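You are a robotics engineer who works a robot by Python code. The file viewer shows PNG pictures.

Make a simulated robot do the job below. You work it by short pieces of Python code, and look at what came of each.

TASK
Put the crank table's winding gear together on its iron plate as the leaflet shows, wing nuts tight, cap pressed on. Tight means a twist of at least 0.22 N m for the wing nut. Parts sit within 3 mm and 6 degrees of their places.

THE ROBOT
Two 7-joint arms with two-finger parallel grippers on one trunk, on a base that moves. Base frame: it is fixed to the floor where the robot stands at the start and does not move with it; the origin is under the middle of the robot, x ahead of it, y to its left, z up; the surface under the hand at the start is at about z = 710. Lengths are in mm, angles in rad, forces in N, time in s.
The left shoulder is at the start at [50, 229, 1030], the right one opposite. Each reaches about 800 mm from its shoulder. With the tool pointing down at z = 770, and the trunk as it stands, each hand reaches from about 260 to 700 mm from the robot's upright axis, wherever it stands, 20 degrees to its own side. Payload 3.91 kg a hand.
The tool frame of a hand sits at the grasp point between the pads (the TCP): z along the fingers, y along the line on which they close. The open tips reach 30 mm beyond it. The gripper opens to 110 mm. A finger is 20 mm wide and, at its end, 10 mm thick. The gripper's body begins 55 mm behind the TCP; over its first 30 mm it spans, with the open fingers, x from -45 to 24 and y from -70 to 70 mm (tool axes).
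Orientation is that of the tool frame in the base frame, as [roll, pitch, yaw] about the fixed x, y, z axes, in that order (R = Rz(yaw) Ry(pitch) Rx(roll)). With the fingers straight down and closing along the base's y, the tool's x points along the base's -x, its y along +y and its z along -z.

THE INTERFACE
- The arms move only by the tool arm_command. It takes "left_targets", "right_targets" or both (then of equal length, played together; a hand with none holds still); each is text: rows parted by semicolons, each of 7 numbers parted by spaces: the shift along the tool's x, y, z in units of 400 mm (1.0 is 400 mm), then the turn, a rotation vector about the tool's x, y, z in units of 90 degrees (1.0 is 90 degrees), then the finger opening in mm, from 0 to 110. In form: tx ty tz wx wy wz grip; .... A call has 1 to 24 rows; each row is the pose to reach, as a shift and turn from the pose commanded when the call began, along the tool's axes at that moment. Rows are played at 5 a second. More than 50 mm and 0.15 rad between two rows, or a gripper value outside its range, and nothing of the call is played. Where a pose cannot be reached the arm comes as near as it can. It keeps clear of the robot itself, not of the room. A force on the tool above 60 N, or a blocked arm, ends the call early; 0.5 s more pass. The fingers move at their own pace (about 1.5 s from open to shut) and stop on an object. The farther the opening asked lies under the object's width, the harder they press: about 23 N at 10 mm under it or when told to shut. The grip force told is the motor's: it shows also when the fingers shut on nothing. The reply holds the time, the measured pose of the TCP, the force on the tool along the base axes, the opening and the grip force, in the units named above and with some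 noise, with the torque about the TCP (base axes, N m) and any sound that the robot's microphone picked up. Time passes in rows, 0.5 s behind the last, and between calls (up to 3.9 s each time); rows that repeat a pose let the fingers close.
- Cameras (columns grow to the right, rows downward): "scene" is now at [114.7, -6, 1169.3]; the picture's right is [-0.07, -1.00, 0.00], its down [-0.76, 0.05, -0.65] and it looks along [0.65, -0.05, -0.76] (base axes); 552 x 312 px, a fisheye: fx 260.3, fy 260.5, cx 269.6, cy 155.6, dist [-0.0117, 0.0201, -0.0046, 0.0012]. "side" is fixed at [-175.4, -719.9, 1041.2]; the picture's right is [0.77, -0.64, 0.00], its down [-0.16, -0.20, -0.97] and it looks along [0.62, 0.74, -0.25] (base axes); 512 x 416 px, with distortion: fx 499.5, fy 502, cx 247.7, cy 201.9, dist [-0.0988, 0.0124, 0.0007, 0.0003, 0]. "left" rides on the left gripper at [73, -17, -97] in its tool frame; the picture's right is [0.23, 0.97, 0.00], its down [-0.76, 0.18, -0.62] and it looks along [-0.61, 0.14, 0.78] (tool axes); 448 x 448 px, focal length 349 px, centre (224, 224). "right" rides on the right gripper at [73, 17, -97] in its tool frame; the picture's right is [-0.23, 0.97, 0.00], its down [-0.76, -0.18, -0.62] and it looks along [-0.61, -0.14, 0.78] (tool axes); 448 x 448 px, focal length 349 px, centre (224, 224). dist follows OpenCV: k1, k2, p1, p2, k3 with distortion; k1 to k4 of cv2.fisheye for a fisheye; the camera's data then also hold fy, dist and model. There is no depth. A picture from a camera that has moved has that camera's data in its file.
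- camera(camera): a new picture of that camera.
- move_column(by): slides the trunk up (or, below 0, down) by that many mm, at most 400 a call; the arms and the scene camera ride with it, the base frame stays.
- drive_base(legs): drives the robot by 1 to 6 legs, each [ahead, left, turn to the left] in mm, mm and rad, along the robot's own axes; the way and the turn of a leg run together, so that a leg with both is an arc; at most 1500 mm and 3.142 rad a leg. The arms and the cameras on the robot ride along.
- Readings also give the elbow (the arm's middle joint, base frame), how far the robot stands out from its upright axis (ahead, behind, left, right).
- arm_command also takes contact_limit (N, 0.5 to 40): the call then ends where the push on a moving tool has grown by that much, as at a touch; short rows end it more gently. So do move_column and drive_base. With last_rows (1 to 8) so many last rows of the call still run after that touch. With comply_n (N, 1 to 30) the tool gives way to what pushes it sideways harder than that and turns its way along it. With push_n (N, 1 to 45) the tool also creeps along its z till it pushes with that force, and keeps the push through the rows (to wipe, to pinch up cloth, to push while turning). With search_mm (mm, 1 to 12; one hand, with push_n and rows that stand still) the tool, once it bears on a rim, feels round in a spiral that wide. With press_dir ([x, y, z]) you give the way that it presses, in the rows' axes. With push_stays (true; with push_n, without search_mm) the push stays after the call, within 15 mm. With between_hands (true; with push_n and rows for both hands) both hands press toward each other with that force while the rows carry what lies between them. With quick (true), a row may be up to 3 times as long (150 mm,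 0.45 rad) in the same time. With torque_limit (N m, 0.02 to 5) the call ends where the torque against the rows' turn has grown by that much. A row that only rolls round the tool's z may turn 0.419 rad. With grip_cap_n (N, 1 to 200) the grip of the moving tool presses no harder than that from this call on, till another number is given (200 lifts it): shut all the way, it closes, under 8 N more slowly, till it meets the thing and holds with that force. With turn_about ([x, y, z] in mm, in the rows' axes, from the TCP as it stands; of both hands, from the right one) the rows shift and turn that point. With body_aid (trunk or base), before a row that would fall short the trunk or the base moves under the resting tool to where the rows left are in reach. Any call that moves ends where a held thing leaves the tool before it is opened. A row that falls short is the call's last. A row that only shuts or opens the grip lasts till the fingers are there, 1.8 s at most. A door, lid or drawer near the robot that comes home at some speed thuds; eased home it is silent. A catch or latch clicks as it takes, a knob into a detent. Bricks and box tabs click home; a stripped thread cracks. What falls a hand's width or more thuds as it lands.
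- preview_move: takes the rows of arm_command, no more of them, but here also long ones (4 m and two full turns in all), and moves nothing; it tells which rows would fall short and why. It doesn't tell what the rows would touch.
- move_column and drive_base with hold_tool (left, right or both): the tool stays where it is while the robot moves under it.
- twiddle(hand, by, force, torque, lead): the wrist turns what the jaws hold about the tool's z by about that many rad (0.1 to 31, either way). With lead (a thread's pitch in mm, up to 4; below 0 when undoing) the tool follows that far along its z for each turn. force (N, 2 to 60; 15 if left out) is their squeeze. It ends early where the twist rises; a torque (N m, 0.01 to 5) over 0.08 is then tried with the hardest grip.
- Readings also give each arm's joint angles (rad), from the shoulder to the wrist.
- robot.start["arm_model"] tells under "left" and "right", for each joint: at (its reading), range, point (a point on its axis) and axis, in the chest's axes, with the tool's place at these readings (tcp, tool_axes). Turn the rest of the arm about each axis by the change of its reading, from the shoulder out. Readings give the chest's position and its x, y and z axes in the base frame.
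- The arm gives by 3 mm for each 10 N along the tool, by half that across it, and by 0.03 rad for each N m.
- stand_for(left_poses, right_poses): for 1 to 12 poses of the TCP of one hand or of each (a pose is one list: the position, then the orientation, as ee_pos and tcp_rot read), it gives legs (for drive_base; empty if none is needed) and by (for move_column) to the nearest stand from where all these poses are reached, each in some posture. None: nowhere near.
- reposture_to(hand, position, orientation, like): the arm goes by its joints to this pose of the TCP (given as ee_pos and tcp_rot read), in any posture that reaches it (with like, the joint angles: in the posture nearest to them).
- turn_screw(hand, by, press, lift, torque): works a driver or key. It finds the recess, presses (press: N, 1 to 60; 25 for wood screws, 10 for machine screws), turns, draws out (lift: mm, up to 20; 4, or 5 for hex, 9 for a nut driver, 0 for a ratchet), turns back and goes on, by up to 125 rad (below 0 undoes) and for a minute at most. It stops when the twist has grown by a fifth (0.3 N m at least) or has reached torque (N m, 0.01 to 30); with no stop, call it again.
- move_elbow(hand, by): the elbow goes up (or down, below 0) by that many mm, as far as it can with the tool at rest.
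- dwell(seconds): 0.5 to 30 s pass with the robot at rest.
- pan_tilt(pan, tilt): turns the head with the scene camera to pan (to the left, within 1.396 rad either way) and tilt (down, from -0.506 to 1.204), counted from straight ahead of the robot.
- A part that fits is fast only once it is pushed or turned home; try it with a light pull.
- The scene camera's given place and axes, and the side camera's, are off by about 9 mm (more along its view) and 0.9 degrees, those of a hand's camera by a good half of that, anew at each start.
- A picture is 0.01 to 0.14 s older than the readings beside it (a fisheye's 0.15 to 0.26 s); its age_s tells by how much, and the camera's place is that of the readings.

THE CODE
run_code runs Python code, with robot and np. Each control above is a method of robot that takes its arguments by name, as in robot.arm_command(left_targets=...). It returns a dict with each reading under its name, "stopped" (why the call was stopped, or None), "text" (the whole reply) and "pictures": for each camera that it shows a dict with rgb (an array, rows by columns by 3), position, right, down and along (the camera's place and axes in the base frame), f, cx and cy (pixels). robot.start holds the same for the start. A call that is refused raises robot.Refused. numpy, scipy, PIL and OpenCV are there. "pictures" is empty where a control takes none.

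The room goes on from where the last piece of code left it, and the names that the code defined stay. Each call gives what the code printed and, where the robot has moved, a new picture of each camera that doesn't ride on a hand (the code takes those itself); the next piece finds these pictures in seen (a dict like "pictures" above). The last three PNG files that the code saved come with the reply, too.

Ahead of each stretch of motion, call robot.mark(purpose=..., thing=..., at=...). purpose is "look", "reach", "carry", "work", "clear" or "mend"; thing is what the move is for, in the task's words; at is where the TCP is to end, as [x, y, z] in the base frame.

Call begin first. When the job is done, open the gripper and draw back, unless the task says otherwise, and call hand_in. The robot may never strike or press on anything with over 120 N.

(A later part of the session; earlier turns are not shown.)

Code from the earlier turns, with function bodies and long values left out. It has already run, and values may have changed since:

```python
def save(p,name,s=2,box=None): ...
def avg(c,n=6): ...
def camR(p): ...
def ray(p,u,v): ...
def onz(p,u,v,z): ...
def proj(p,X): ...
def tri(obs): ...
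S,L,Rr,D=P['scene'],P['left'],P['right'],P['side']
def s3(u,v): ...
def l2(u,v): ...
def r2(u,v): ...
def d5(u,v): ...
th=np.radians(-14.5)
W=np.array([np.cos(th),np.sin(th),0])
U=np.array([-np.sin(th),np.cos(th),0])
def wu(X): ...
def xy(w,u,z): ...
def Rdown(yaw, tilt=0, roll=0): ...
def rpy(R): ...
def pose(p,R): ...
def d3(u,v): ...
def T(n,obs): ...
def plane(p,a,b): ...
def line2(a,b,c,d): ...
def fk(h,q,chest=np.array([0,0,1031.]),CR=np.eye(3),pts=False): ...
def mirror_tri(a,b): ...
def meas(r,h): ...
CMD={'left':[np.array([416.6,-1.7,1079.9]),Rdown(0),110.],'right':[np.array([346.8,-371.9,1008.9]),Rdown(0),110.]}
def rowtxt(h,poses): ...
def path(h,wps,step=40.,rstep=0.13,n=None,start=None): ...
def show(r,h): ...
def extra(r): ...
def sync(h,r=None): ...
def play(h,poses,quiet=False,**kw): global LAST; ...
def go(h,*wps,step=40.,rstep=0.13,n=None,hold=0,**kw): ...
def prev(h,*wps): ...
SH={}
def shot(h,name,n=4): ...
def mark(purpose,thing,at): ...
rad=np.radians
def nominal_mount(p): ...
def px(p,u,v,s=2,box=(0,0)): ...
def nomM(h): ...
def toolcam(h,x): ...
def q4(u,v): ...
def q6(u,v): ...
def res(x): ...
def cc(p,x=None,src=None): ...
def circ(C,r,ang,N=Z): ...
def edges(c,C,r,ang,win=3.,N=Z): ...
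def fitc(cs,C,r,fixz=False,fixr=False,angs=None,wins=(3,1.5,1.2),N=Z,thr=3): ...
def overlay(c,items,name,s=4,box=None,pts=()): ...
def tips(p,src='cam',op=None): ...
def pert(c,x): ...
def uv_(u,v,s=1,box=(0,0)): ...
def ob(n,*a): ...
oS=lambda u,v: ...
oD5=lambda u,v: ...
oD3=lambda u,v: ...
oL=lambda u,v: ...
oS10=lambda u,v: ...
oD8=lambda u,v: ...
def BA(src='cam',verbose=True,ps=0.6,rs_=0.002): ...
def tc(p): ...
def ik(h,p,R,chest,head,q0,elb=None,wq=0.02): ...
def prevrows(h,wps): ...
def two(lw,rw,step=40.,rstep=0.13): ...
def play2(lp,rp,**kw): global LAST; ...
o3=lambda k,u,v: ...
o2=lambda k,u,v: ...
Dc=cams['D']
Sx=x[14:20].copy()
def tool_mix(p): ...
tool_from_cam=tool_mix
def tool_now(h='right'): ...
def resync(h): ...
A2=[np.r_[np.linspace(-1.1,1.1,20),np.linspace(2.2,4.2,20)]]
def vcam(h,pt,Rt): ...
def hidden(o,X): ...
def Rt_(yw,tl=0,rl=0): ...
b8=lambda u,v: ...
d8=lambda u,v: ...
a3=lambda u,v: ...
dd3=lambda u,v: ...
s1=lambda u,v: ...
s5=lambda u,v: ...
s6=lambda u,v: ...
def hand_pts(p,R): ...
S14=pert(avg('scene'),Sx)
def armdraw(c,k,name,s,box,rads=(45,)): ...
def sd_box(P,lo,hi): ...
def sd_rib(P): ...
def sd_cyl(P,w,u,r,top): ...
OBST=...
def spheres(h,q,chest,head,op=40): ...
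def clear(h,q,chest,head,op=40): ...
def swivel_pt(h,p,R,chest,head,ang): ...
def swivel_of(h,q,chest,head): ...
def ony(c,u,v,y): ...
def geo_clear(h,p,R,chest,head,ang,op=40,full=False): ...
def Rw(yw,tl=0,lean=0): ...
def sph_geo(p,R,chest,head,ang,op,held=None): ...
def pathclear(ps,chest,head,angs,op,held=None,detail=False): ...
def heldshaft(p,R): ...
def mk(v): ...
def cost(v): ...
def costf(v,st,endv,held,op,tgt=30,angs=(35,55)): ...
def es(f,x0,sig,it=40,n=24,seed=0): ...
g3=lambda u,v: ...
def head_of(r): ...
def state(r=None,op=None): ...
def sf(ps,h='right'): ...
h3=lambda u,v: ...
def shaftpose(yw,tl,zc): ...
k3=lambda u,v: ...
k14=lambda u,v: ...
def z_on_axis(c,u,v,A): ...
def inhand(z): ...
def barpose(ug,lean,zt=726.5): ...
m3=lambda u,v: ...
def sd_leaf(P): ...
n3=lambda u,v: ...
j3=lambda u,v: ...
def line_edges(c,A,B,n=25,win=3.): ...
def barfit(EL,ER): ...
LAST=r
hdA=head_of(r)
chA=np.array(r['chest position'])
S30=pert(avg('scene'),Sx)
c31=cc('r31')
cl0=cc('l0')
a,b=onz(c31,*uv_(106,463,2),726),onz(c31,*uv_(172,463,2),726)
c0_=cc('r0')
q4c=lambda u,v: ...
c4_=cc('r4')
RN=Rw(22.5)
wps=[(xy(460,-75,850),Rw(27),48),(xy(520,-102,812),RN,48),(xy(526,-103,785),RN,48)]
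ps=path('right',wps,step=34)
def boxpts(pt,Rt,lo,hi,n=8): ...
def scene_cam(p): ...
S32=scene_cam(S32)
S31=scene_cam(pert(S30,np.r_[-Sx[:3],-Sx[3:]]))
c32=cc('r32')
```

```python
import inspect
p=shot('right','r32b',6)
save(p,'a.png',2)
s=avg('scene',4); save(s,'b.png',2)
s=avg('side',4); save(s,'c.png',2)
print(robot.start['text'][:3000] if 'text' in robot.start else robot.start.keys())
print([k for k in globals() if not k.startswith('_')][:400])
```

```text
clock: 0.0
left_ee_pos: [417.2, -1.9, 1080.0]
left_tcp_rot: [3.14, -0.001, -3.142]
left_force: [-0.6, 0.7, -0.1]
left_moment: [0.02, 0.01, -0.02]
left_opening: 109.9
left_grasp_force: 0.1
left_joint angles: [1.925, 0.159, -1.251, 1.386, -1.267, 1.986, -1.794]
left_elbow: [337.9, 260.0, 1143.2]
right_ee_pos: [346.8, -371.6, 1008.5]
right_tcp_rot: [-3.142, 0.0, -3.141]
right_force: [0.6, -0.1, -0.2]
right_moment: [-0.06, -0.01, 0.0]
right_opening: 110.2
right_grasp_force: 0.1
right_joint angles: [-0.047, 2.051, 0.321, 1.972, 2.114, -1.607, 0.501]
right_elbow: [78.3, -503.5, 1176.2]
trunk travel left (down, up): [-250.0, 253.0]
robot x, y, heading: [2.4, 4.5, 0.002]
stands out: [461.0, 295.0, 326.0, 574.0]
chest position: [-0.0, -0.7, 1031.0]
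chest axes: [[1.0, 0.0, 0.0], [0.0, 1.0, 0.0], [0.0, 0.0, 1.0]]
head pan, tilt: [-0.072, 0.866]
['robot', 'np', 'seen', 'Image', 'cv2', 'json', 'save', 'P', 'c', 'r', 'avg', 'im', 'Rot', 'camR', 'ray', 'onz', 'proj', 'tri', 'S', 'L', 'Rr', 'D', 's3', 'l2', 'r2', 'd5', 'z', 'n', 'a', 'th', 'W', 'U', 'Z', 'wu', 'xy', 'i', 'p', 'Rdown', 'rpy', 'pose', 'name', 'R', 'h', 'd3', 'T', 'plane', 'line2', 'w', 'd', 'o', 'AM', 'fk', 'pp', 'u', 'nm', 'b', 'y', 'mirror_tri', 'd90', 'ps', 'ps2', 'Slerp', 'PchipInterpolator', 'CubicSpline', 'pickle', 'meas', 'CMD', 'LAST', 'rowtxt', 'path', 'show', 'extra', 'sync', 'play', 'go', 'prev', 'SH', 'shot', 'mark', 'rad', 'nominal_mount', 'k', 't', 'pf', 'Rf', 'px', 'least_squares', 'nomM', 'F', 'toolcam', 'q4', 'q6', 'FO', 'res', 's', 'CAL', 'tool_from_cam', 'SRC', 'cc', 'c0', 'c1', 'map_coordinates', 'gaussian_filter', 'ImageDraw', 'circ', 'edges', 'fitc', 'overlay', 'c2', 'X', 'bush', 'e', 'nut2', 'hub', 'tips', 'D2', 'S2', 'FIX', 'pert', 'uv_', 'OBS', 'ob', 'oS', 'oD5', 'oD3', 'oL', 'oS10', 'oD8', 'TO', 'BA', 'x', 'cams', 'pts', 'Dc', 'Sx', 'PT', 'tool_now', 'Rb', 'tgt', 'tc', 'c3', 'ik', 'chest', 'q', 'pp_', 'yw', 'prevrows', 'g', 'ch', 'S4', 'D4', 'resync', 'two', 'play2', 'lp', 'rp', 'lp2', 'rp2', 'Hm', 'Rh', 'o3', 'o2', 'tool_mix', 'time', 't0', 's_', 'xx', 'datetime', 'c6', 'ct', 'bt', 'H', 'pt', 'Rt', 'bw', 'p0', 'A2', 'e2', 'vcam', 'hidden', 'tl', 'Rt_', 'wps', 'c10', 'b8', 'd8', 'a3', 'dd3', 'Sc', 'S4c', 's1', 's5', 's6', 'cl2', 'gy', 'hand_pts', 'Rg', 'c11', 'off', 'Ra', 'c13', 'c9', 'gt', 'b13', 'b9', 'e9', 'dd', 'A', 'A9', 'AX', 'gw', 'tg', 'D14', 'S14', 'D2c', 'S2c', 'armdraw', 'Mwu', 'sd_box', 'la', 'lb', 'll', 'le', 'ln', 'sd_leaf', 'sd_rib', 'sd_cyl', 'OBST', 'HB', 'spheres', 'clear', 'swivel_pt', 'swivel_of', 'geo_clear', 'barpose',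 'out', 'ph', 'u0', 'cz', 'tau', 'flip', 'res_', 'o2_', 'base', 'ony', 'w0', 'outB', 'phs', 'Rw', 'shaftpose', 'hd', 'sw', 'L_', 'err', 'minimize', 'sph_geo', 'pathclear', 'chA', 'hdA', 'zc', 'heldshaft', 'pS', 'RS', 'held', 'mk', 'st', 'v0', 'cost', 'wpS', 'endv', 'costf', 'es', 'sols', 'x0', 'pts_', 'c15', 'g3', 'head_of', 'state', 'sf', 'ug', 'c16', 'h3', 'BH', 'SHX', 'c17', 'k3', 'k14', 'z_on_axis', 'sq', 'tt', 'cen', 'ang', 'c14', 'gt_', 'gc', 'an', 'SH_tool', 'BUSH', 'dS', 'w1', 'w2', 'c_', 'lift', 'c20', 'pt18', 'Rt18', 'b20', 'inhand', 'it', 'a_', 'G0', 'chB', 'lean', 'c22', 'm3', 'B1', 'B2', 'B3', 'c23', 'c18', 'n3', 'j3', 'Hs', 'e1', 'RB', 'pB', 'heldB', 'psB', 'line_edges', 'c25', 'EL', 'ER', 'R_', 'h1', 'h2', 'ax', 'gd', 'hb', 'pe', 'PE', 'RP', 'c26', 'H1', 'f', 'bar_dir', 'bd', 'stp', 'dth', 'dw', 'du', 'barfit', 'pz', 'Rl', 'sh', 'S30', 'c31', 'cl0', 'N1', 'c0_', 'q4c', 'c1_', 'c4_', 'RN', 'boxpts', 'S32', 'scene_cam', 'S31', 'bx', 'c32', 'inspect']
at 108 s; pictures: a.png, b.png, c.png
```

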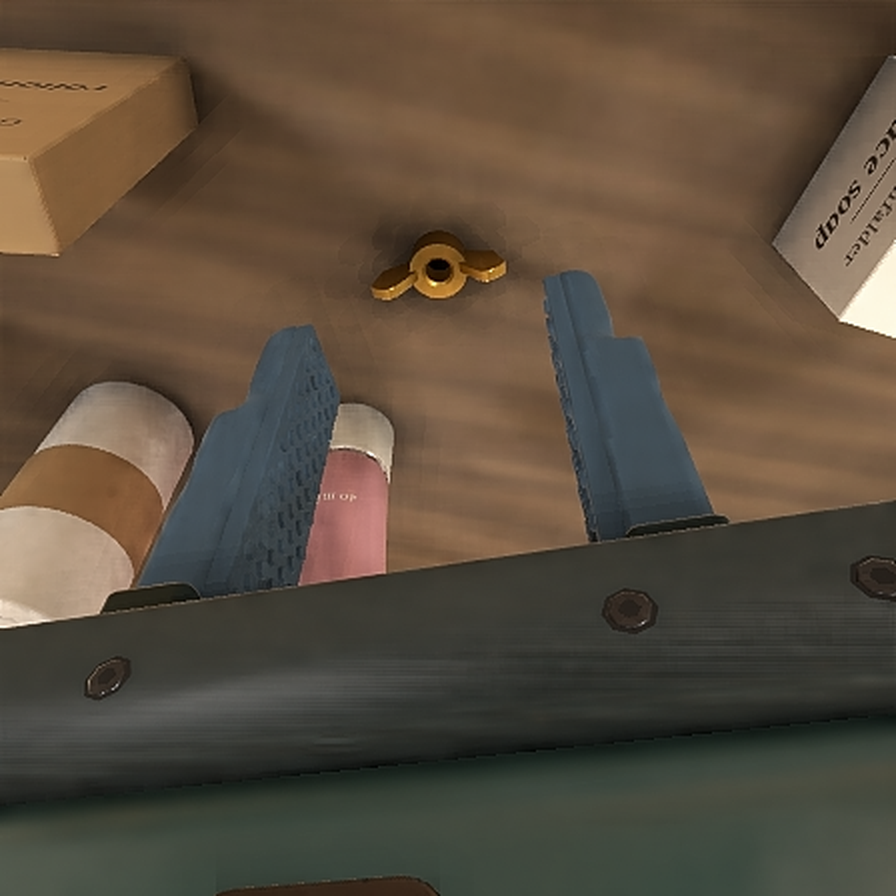

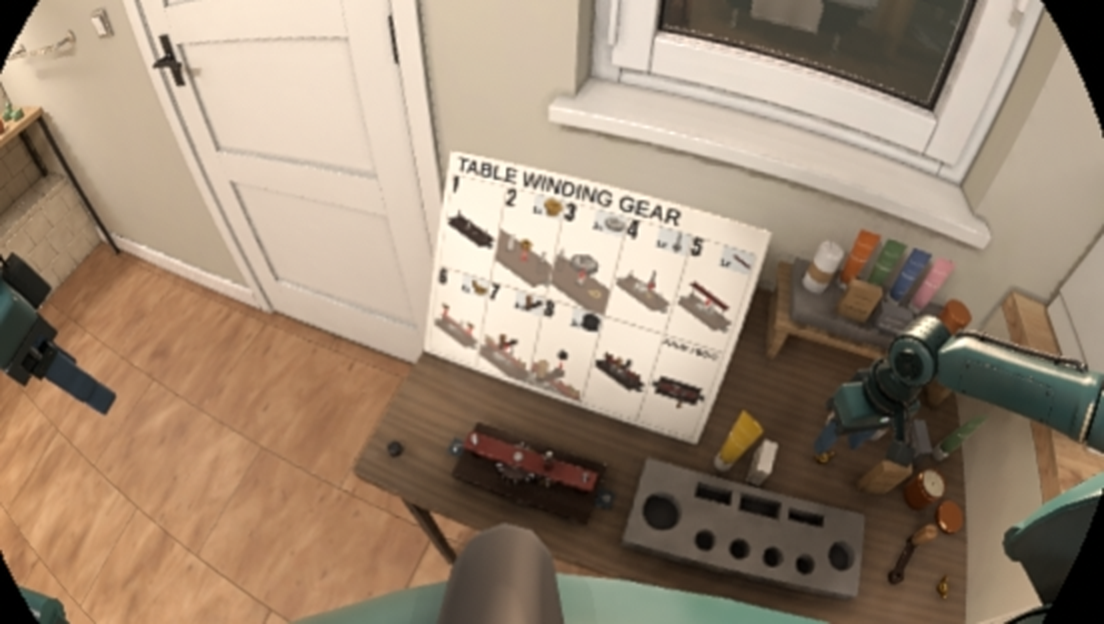

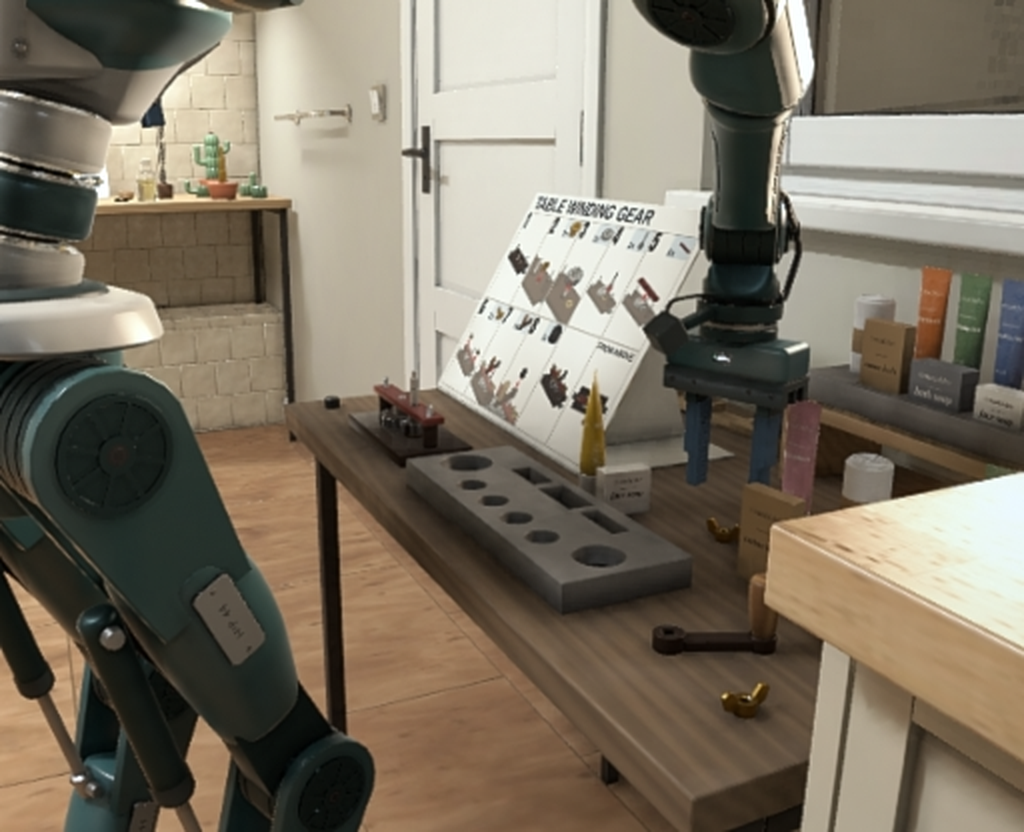

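```python
c=cc('r32b')
x,e=fitc([c],[483.2,-232.75,718.6],7.5,fixz=True,wins=(2,1.2,1.0),angs=[np.r_[np.linspace(-0.9,0.9,16),np.linspace(np.pi-0.9,np.pi+0.9,16)]+rad(8)])
print(x,e)
x2,e=fitc([c],[483.2,-232.75,718.6],3.3,fixz=True,wins=(1.5,1.0))
print(x2,e)
overlay(c,[x,x2],'a.png',10,(175,100,265,165))
print(tool_mix(SH['r32b']),CMD['right'])
print(robot.start['arm_model']['right'])
```

```text
[ 483.19 -232.74  718.6     7.49] 0.0025255073656281248
[ 482.83 -232.66  718.6     3.31] 0.0405323285120183
(array([ 482.62, -232.84,  785.3 ]), array([[-0.99, -0.14, -0.  ],
       [-0.14,  0.99,  0.  ],
       [ 0.  ,  0.  , -1.  ]])) [array([ 483.46, -231.42,  785.  ]), array([[-0.99, -0.14, -0.  ],
       [-0.14,  0.99,  0.  ],
       [-0.  ,  0.  , -1.  ]]), 48.0]
{'at': [-0.04712, 2.05076, 0.32166, 1.97152, 2.11429, -1.60762, 0.50073], 'range': [[-1.15192, 2.96706], [-0.40143, 2.56563], [-2.56563, 2.56563], [0.03491, 2.51327], [-2.86234, 2.86234], [-2.00713, 2.00713], [-3.00197, 3.00197]], 'point': [[50.0, -164.6, 0.0], [50.0, -229.0, 0.0], [52.0, -311.5, 42.9], [76.0, -501.0, 147.7], [168.0, -470.1, 161.6], [346.8, -372.1, 169.1], [346.7, -372.1, 114.1]], 'axis': [[0.0, -1.0, 0.0], [-0.9989, 0.0, 0.0472], [0.0218, -0.887, 0.4613], [-0.2761, 0.4381, 0.8555], [0.8763, 0.4804, 0.0368], [0.4807, -0.8769, -0.0003], [-0.0001, 0.0003, -1.0]], 'slides': [False, False, False, False, False, False, False], 'tcp': [346.7, -372.1, -20.9], 'tool_axes': [[-1.0, -0.0007, 0.0001], [-0.0007, 1.0, 0.0003], [-0.0001, 0.0003, -1.0]]}
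at 108 s; pictures: a.png
```

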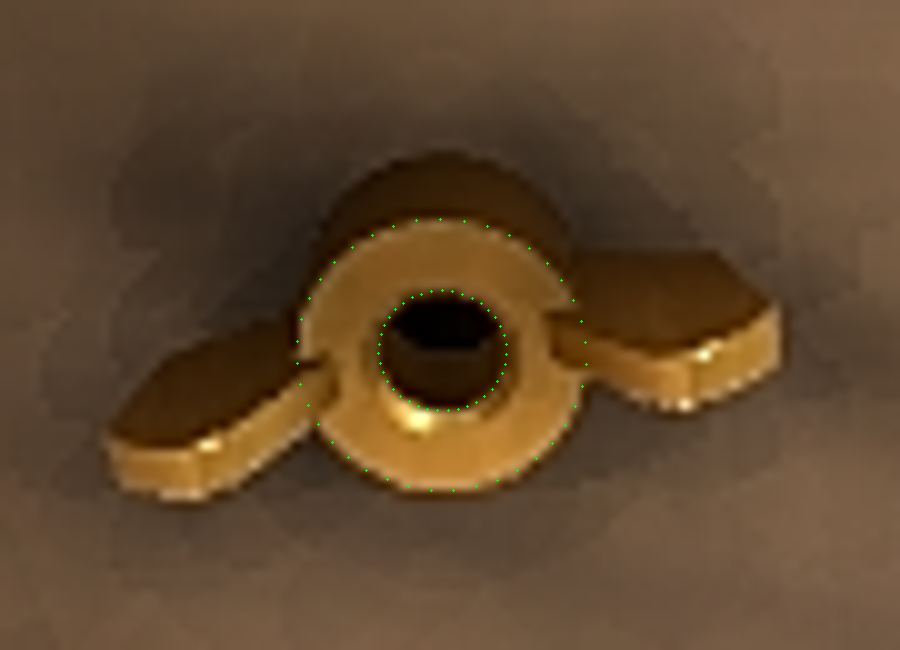

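```python
pt,Rt=tool_mix(SH['r32b'])
des=np.array([483.15,-232.7,746.3])
tg=CMD['right'][0]+(des-pt)*[0.8,0.8,1]; tg[2]=746.0
mark('reach','wing nut',des)
r=go('right',(tg,RN,44),step=14,contact_limit=5)
p=shot('right','r33',5)
c=tc('r33')
save(p,'a.png',2)
s=avg('side',4); save(s,'c.png',5,(300,170,450,300))
```

```text
t 110.3 stopped None | pos [ 484.1 -231.7  747. ] wu [ 526.69 -103.11  747.  ] err [ 0.22 -0.39  1.  ] rot err [3.6 0.5 3. ] | F [0.3, -0.6, -0.9] M [0.03, 0.01, -0.03] open 44.9 grip 0.1 | q [0.677, 1.201, -1.375, 1.555, 1.23, -0.934, 0.459] elbow wu [ 358.12 -269.62 1122.1 ] chest [59.4, 127.9, 1219.8]
   >> right joints allow a turn about the tool's z of: [2.618, -3.491]
   >> stops so far: 3
at 110 s; pictures: scene, side, a.png, c.png
```

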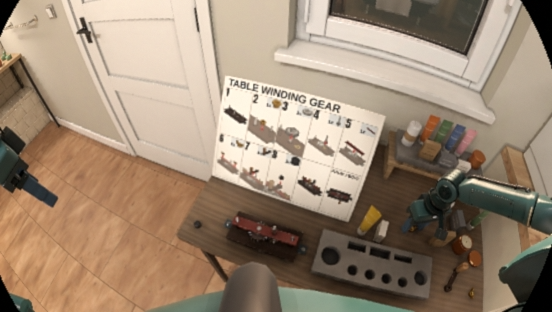

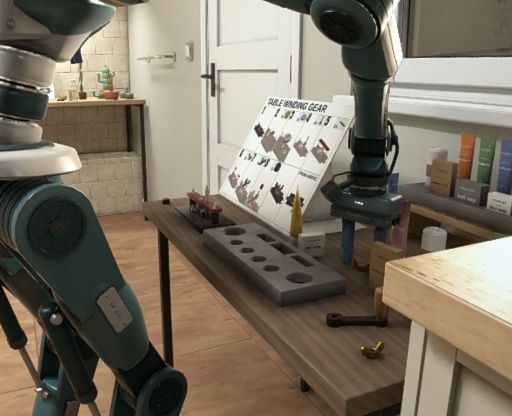

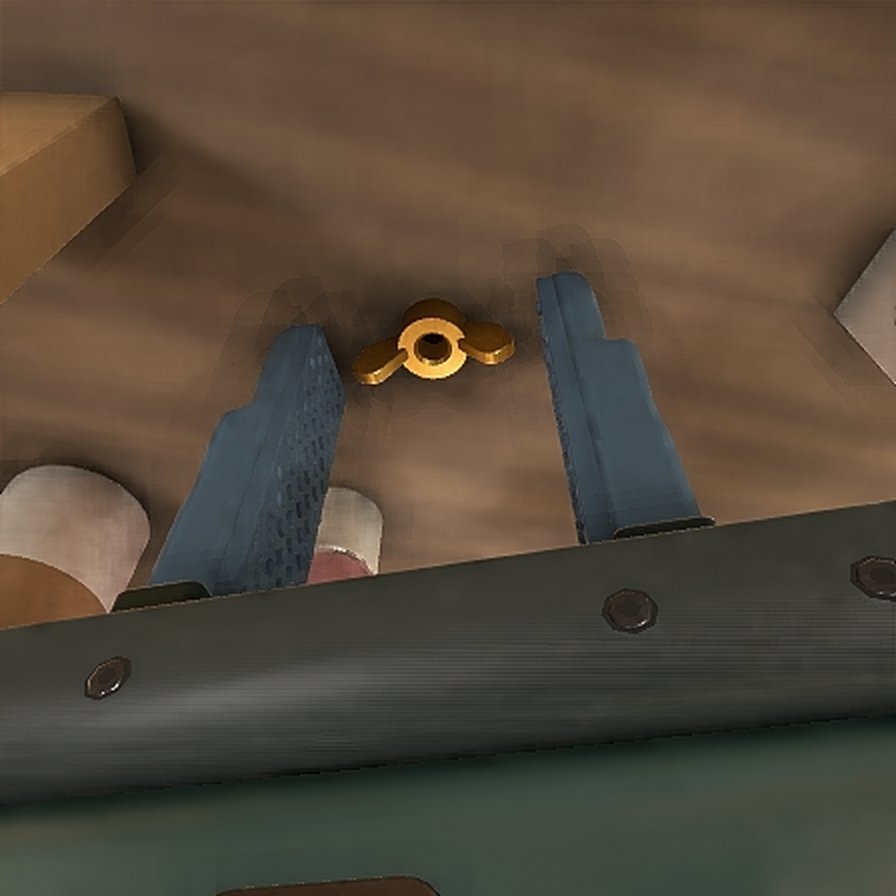

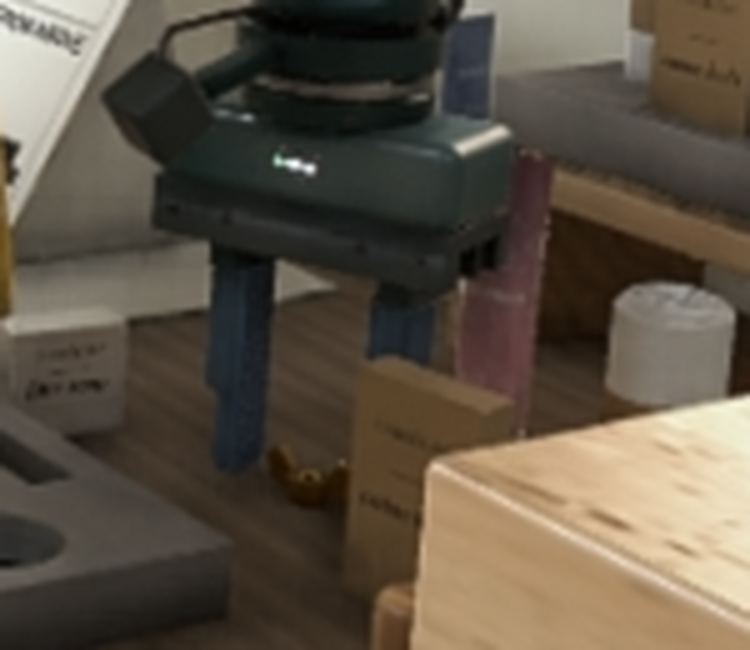

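```python
NANG=[np.r_[np.linspace(-0.9,0.9,16),np.linspace(np.pi-0.9,np.pi+0.9,16)]]
c=tc('r33')
x,e=fitc([c],[0,0,28],7.5,fixr=True,wins=(3,1.5,1.0),angs=NANG); print('tool frame, by size',x,e)
x1,e=fitc([c],[0,0,28],7.5,fixz=True,wins=(3,1.5,1.0),angs=NANG); print('tool frame, z=28',x1,e)
xb,e=fitc([cc('r33')],[483.2,-232.7,718.6],7.5,fixz=True,wins=(3,1.5,1.0),angs=[NANG[0]+rad(8)]); print('base',xb,e, tool_mix(SH['r33'])[0])
xx,e=fitc([cc('r33'),cc('r32b')],[483.2,-232.7,718.6],7.5,wins=(3,1.5,1.0),angs=[NANG[0]+rad(8)]*2); print('base2',xx,e)
overlay(c,[x1,[[0,y,24] for y in np.linspace(-20,20,21)]],'a.png',9,(165,135,275,205))
```

```text
tool frame, by size [-0.18 -0.53 27.26  7.5 ] 0.005518448251346643
tool frame, z=28 [-0.61 -0.65 28.    7.54] 0.005518447980729406
base [ 485.1  -232.31  718.6     7.54] 0.006665545922759768 [ 484.44 -231.84  746.64]
base2 [ 477.27 -231.9   731.62    6.89] 0.15029948253311695
at 110 s; pictures: a.png
```

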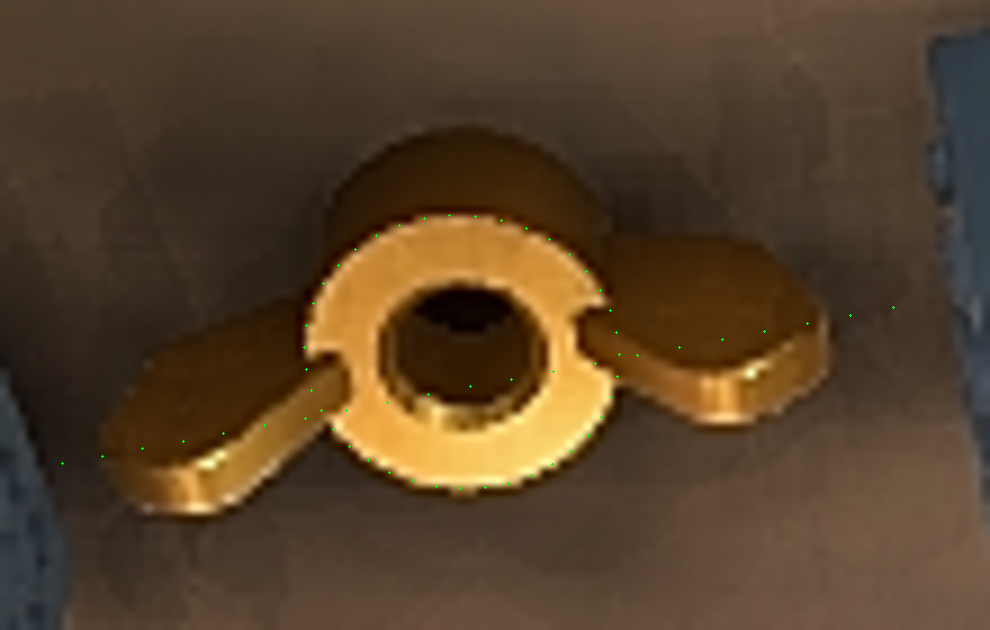

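```python
p0=CMD['right'][0].copy()
r=play('right',[(p0,RN,22)]*2)
p=shot('right','r34',5)
c=tc('r34')
x,e=fitc([c],[0,0,28],7.5,fixr=True,wins=(3,1.5,1.0),angs=NANG); print('tool frame, by size',x,e)
x1,e=fitc([c],[0,0,28],7.5,fixz=True,wins=(3,1.5,1.0),angs=NANG); print('tool frame, z=28',x1,e)
overlay(c,[x1],'a.png',7,(150,120,290,220))
```

```text
t 111.3 stopped None | pos [ 484.1 -231.7  747. ] wu [ 526.69 -103.11  747.  ] err [ 0.22 -0.39  1.  ] rot err [3.6 0.5 3. ] | F [-0.7, 0.7, -0.1] M [0.0, -0.03, 0.03] open 33.5 grip 22.5 | q [0.677, 1.201, -1.375, 1.553, 1.23, -0.934, 0.459] elbow wu [ 358.12 -269.62 1122.1 ] chest [59.4, 127.9, 1219.8]
   >> right joints allow a turn about the tool's z of: [2.618, -3.491]
   >> stops so far: 3
tool frame, by size [-0.24  0.01 27.22  7.5 ] 0.006774889182735967
tool frame, z=28 [-0.68 -0.11 28.    7.54] 0.006774893538345162
at 111 s; pictures: scene, side, a.png
```

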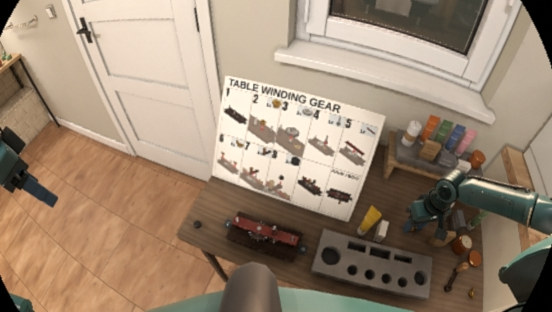

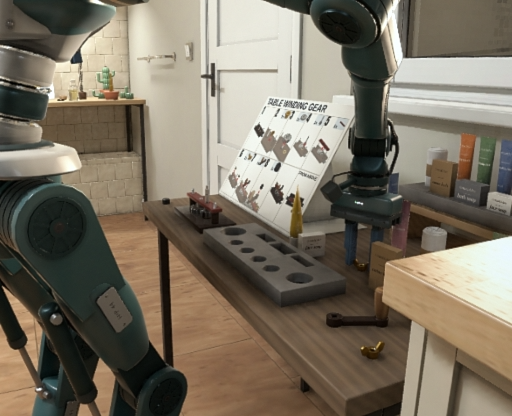

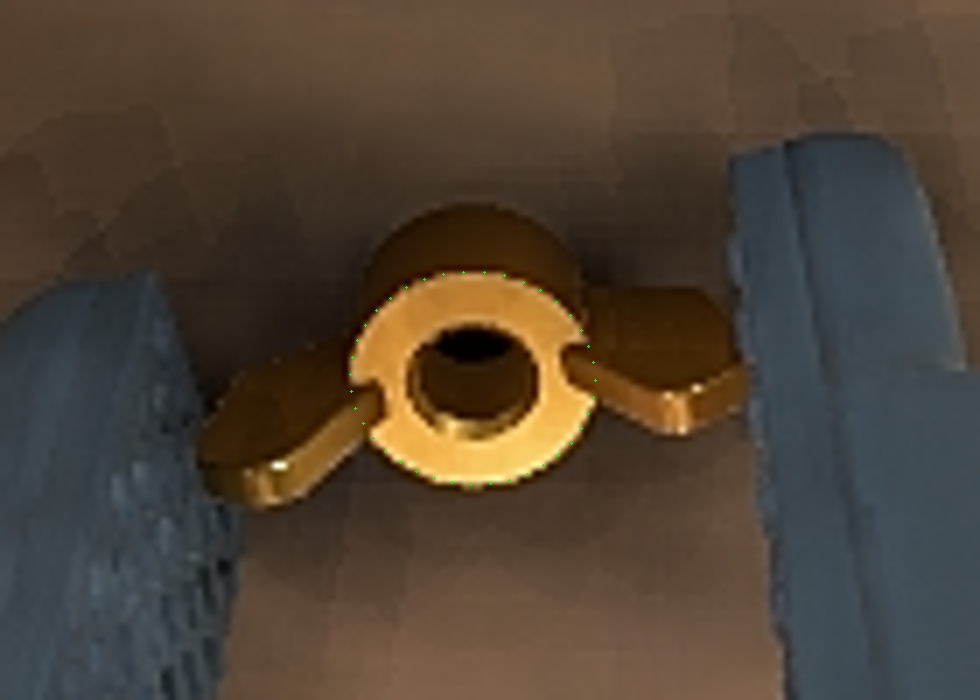

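```python
print(list(OBST))
state()
```

```text
['leaf', 'rib', 'sill', 'wall', 'blue', 'shelf', 'shelf2', 'roll', 'tubes', 'yellow', 'pink', 'white', 'green', 'buds', 'counter', 'orange']
   axis [  25.48  138.7  1219.8 ] phi 24.2 swivel 17 clear [(-7, 'pink', 0), (22, 'buds', 10), (23, 'white', 0)]
at 111 s; pictures: none, as the robot has not moved
```

```python
qn=np.array(LAST['right_joint angles'])
for nm,(w_,u_) in dict(R=(383.6,217.7),L=(384,359.7)).items():
    q=qn.copy()
    for yw in [22.5,60,100,140,180,210,240]:
        q,e,pp=ik('right',xy(w_,u_,800),Rw(yw),chA,hdA,q); print(nm,yw,np.round(q,2),round(e,2),round(swivel_of('right',q,chA,hdA)))
    ps=[(xy(w_,u_,790),Rw(y_),44) for y_ in range(0,360,20)]
    print(pathclear(ps,chA,hdA,(0,20),44,None,True))
```

```text
R 22.5 [ 0.82  0.48 -1.43  1.78  0.88 -1.49  1.31] 0.0 -23
R 60 [ 0.91  0.49 -1.55  1.78  0.94 -1.42  0.71] 0.0 -17
R 100 [ 1.01  0.49 -1.67  1.78  1.   -1.35  0.06] 0.0 -10
R 140 [ 1.1   0.48 -1.78  1.78  1.05 -1.27 -0.59] 0.0 -4
R 180 [ 1.19  0.46 -1.88  1.78  1.1  -1.2  -1.25] 0.0 2
R 210 [ 1.25  0.44 -1.96  1.78  1.14 -1.15 -1.74] 0.0 6
R 240 [ 1.3   0.41 -2.03  1.78  1.17 -1.1  -2.24] 0.0 10
[(113, 'yellow'), (106, 'rib'), (99, 'rib'), (95, 'rib'), (93, 'rib'), (93, 'rib'), (95, 'rib'), (97, 'yellow'), (106, 'rib'), (97, 'rib'), (96, 'rib'), (99, 'rib'), (95, 'rib'), (93, 'rib'), (93, 'rib'), (95, 'rib'), (99, 'rib'), (106, 'rib')]
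L 22.5 [ 0.95  0.03 -1.48  1.25  0.96 -1.44  1.26] 0.0 -25
L 60 [ 1.01  0.04 -1.56  1.25  1.03 -1.39  0.64] 0.0 -19
L 100 [ 1.06  0.03 -1.65  1.25  1.11 -1.34 -0.03] 0.0 -14
L 140 [ 1.11  0.03 -1.72  1.25  1.17 -1.29 -0.71] 0.0 -9
L 180 [ 1.16  0.02 -1.78  1.25  1.23 -1.25 -1.39] 0.0 -4
L 210 [ 1.19  0.01 -1.82  1.25  1.27 -1.22 -1.9 ] 0.0 -1
L 240 [ 1.21  0.01 -1.86  1.25  1.3  -1.19 -2.42] 0.0 1
[(114, 'rib'), (105, 'rib'), (99, 'rib'), (94, 'rib'), (93, 'rib'), (93, 'rib'), (94, 'rib'), (99, 'rib'), (105, 'rib'), (97, 'rib'), (95, 'rib'), (99, 'rib'), (94, 'rib'), (93, 'rib'), (93, 'rib'), (94, 'rib'), (99, 'rib'), (105, 'rib')]
at 111 s; pictures: none, as the robot has not moved
```

```python
p0=CMD['right'][0].copy()
wps=[(p0+[-1,0,42],RN,22),(xy(488,-68,842),Rw(42),22),(xy(412,75,852),Rw(122),22),(xy(383.6,217.7,826),Rw(200),22)]
ps=path('right',wps,step=35,rstep=0.14,n=24)
print(len(ps)); 
heldN=np.array([[0,0,30,9]],float)
print(pathclear(ps,chA,hdA,(-10,20),34,heldN,True))
k=int(np.ceil(len(ps)/24))
r=robot.preview_move(right_targets=rowtxt('right',ps[::-1][::k][::-1])); print(r['text'][:600])
```

```text
24
[(-8, 'pink'), (14, 'pink'), (45, 'pink'), (65, 'pink'), (56, 'yellow'), (48, 'yellow'), (44, 'yellow'), (31, 'yellow'), (17, 'yellow'), (8, 'yellow'), (9, 'yellow'), (15, 'yellow'), (27, 'yellow'), (42, 'yellow'), (59, 'yellow'), (76, 'yellow'), (85, 'yellow'), (93, 'yellow'), (103, 'yellow'), (107, 'yellow'), (112, 'yellow'), (114, 'rib'), (114, 'rib'), (114, 'rib')]
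every row is in reach
at 111 s; pictures: scene, side
```

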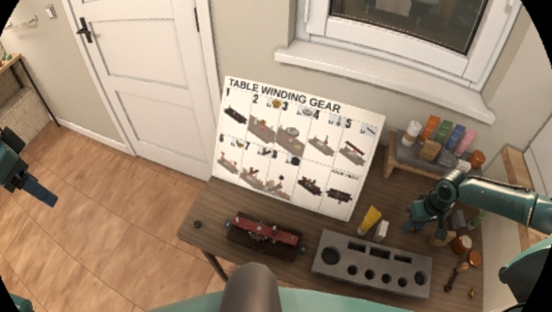

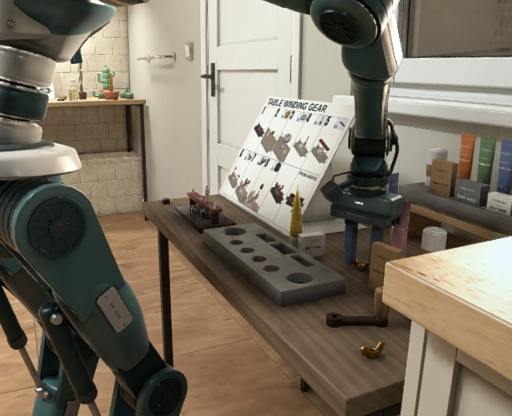

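```python
wps=[(p0+[-1.5,0,42],RN,22),(xy(470,-80,842),Rw(44),22),(xy(392,55,850),Rw(120),22),(xy(383.6,217.7,826),Rw(200),22)]
ps=path('right',wps,step=35,rstep=0.14,n=24)
cl=pathclear(ps,chA,hdA,(-10,20),34,heldN,True); print(len(ps),cl)
assert min(c_[0] for c_ in cl[2:])>25 and len(ps)<=24
mark('carry','wing nut',xy(383.6,217.7,804))
r=play('right',ps); state()
p=shot('right','r35',6); save(p,'a.png',2)
```

```text
24 [(-8, 'pink'), (14, 'pink'), (38, 'buds'), (56, 'buds'), (72, 'buds'), (73, 'yellow'), (70, 'yellow'), (56, 'yellow'), (44, 'yellow'), (36, 'yellow'), (34, 'yellow'), (36, 'yellow'), (42, 'yellow'), (52, 'yellow'), (65, 'yellow'), (80, 'yellow'), (95, 'yellow'), (99, 'yellow'), (103, 'yellow'), (111, 'yellow'), (113, 'yellow'), (119, 'rib'), (115, 'rib'), (114, 'rib')]
t 116.6 stopped None | pos [426.7 114.1 827. ] wu [384.54 217.3  827.  ] err [ 0.81 -0.62  1.  ] rot err [ 1.9 -2.8 -6. ] | F [-0.5, 0.5, -0.2] M [0.0, 0.0, 0.03] open 33.5 grip 23.2 | q [1.075, 0.51, -1.672, 1.852, 1.047, -1.375, -1.646] elbow wu [ 446.04  -71.6  1087.1 ] chest [59.4, 127.7, 1219.3]
   >> right joints allow a turn about the tool's z of: [5.411, -1.396]
   >> stops so far: 3
   axis [  25.53  138.51 1219.3 ] phi 24.2 swivel -9 clear [(114, 'rib', 20), (115, 'leaf', 20), (131, 'yellow', 18)]
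at 117 s; pictures: scene, side, a.png
```

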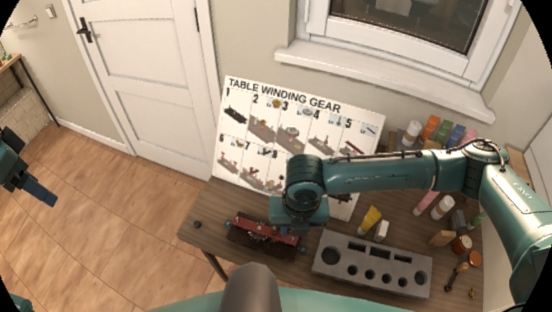

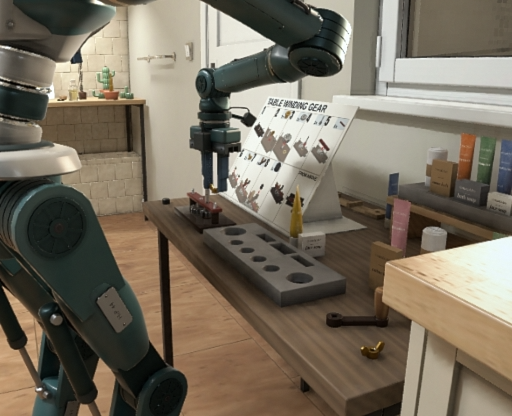

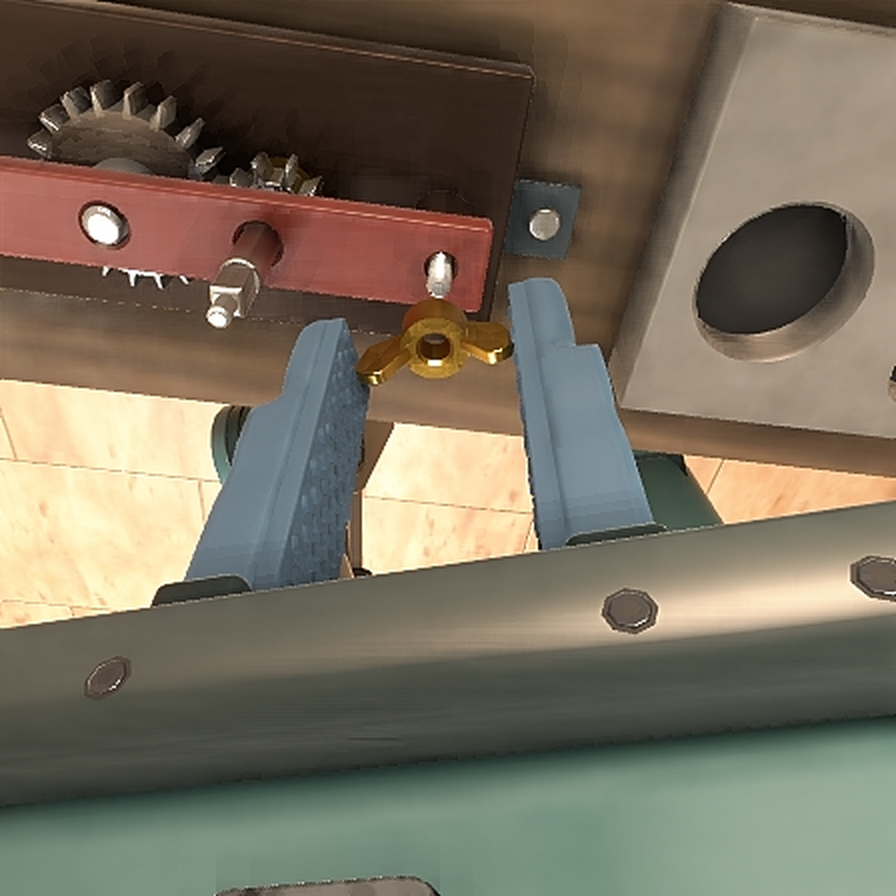

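```python
c=cc('r35'); ct=tc('r35')
x,e=fitc([ct],[-0.3,0,27.5],7.5,fixr=True,wins=(2,1.2,1.0),angs=NANG); print('nut tool frame, by size',x,e)
x1,e=fitc([ct],[-0.3,0,27.6],7.5,fixz=True,wins=(2,1.2,1.0),angs=NANG); print('nut tool frame, z=27.6',x1,e)
overlay(c,[np.r_[xy(383.6,217.7,768),3],np.r_[xy(383.6,217.7,756),4]],'a.png',14,(190,115,250,175))
save(SH['r35'],'b.png',14,(190,115,250,175))
for k in ['r26','r27','r28','r29','r30','r31']:
    pt,Rt=tool_mix(SH[k]); print(k,wu(pt),np.degrees(np.arctan2(-Rt[1,0],-Rt[0,0])-th),proj(cc(k),xy(383.6,217.7,768)),proj(cc(k),xy(384,359.7,768)))
```

```text
nut tool frame, by size [-0.77 -0.14 28.11  7.5 ] 0.0036413279847656507
nut tool frame, z=27.6 [-0.48 -0.06 27.6   7.47] 0.0036414047607543866
r26 [383.99 289.01 828.42] 89.97358235096944 [176.42 -31.9 ] [244.12 242.14]
r27 [384.67 289.85 783.93] 89.79697349299566 [158.07 -27.53] [248.48 296.12]
r28 [383.52 289.87 775.75] 89.79162857823475 [148.32 -24.14] [247.02 307.47]
r29 [395.66 264.27 863.75] 80.22122744211234 [206.04  18.33] [285.18 224.67]
r30 [404.91 228.64 862.49] 74.24270451273146 [244.76  77.72] [326.13 247.75]
r31 [355.7  -21.13 862.44] 34.40695408228381 [491.9  257.73] [614.34 302.35]
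at 117 s; pictures: a.png, b.png
```

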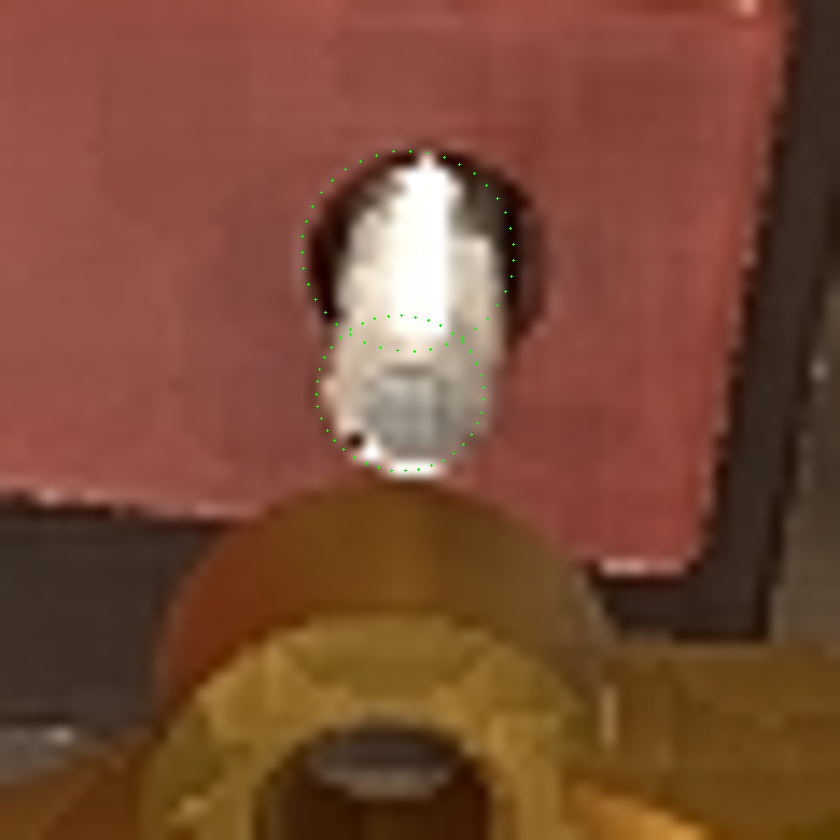

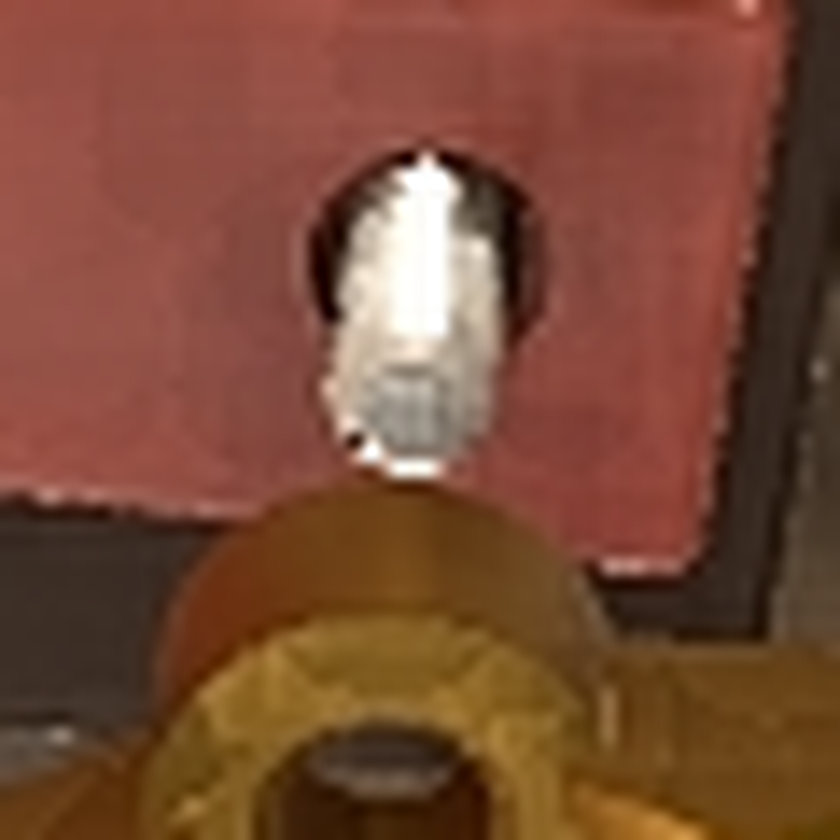

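```python
for k,f_ in (('r30','a.png'),('r29','b.png')):
    u0,v0=proj(cc(k),xy(383.6,217.7,765)); bx=(int(u0)-20,max(0,int(v0)-20),int(u0)+20,max(0,int(v0)-20)+40); print(k,bx)
    overlay(cc(k),[np.r_[xy(383.6,217.7,768),1.8]],f_,18,bx)
uv=uv_(410,413,14,(190,115))
for z_ in (767,768,769,770): print(z_,wu(onz(cc('r35'),*uv,z_)))
print(wu(tool_mix(SH['r35'])[0]),wu(SH['r35']['tcp'][0]),wu(tool_from_cam(SH['r35'])[0]),wu(CMD['right'][0]))
```

```text
r30 (224, 56, 264, 96)
r29 (186, 0, 226, 40)
767 [382.43 217.23 767.  ]
768 [382.91 217.26 768.  ]
769 [383.39 217.3  769.  ]
770 [383.88 217.33 770.  ]
[384.48 217.42 826.95] [384.54 217.3  827.  ] [384.48 217.42 826.95] [383.6 217.7 826. ]
at 117 s; pictures: a.png, b.png
```

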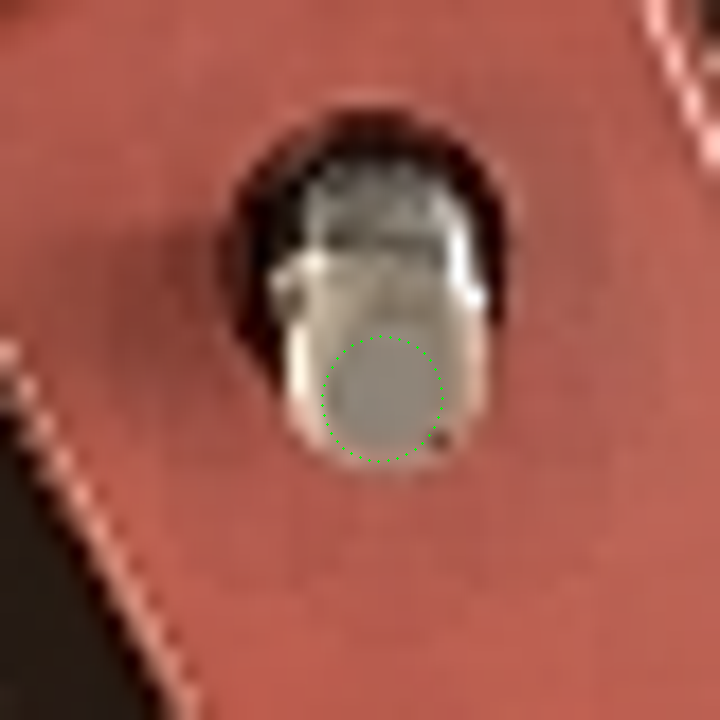

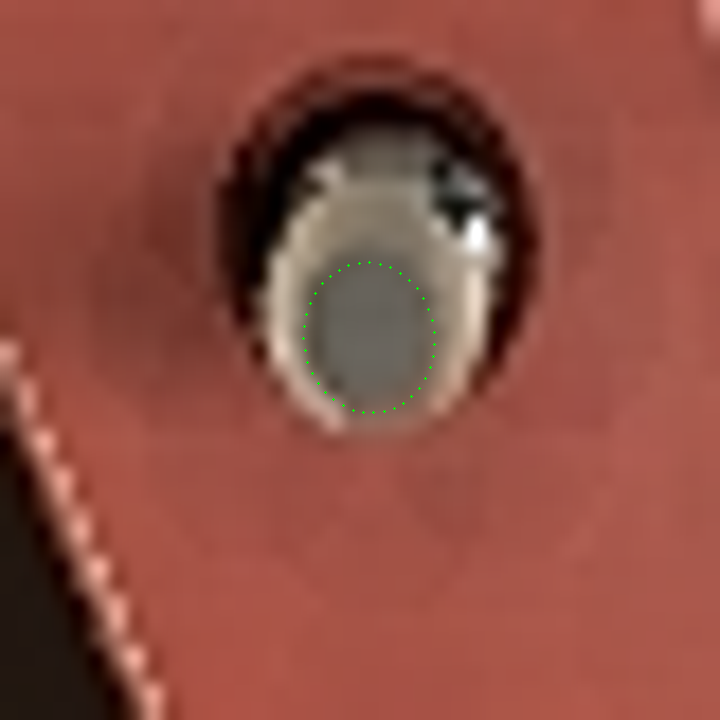

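```python
R200=Rw(200)
p1=xy(382.9,217.7,826)
ps=[(p1+[0,0,z_-826],R200,22) for z_ in (821,815,810,807,805,803.5,802,800.5,799,797.5,796,794.5,793)]
cmd_before=[ps[-1][0].copy(),R200]
r=play('right',ps,contact_limit=3)
p=shot('right','r36',6); ct=tc('r36')
x,e=fitc([ct],[-0.3,0,27.5],7.5,fixr=True,wins=(2,1.2,1.0),angs=NANG); print('nut tool frame, by size',x,e)
save(p,'a.png',7,(150,110,290,220))
s=avg('side',6); save(s,'c.png',10,(175,165,245,225))
```

```text
t 119.5 stopped stopped in row 12 (right hand): the force on the tool changed by as much as was asked; the commanded pose now lies on the row's line, as far along as the tool got | pos [425.8 114.3 798.9] wu [383.62 217.27 798.9 ] err [ 0.59 -0.6   5.9 ] rot err [ 1.1 -4.9 -4. ] | F [0.3, -0.4, 0.4] M [-0.02, -0.02, -0.01] open 33.5 grip 23.1 | q [1.031, 0.49, -1.696, 1.787, 1.004, -1.325, -1.663] elbow wu [ 436.74  -64.81 1073.4 ] chest [59.4, 127.9, 1219.3]
   >> right joints allow a turn about the tool's z of: [5.411, -1.571]
   >> stops so far: 3
   >> stopped in row 12 (right hand): the force on the tool changed by as much as was asked; the commanded pose now lies on the row's line, as far along as the tool got
nut tool frame, by size [-0.54  0.   28.03  7.5 ] 0.025226036892824953
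at 120 s; pictures: scene, side, a.png, c.png
```

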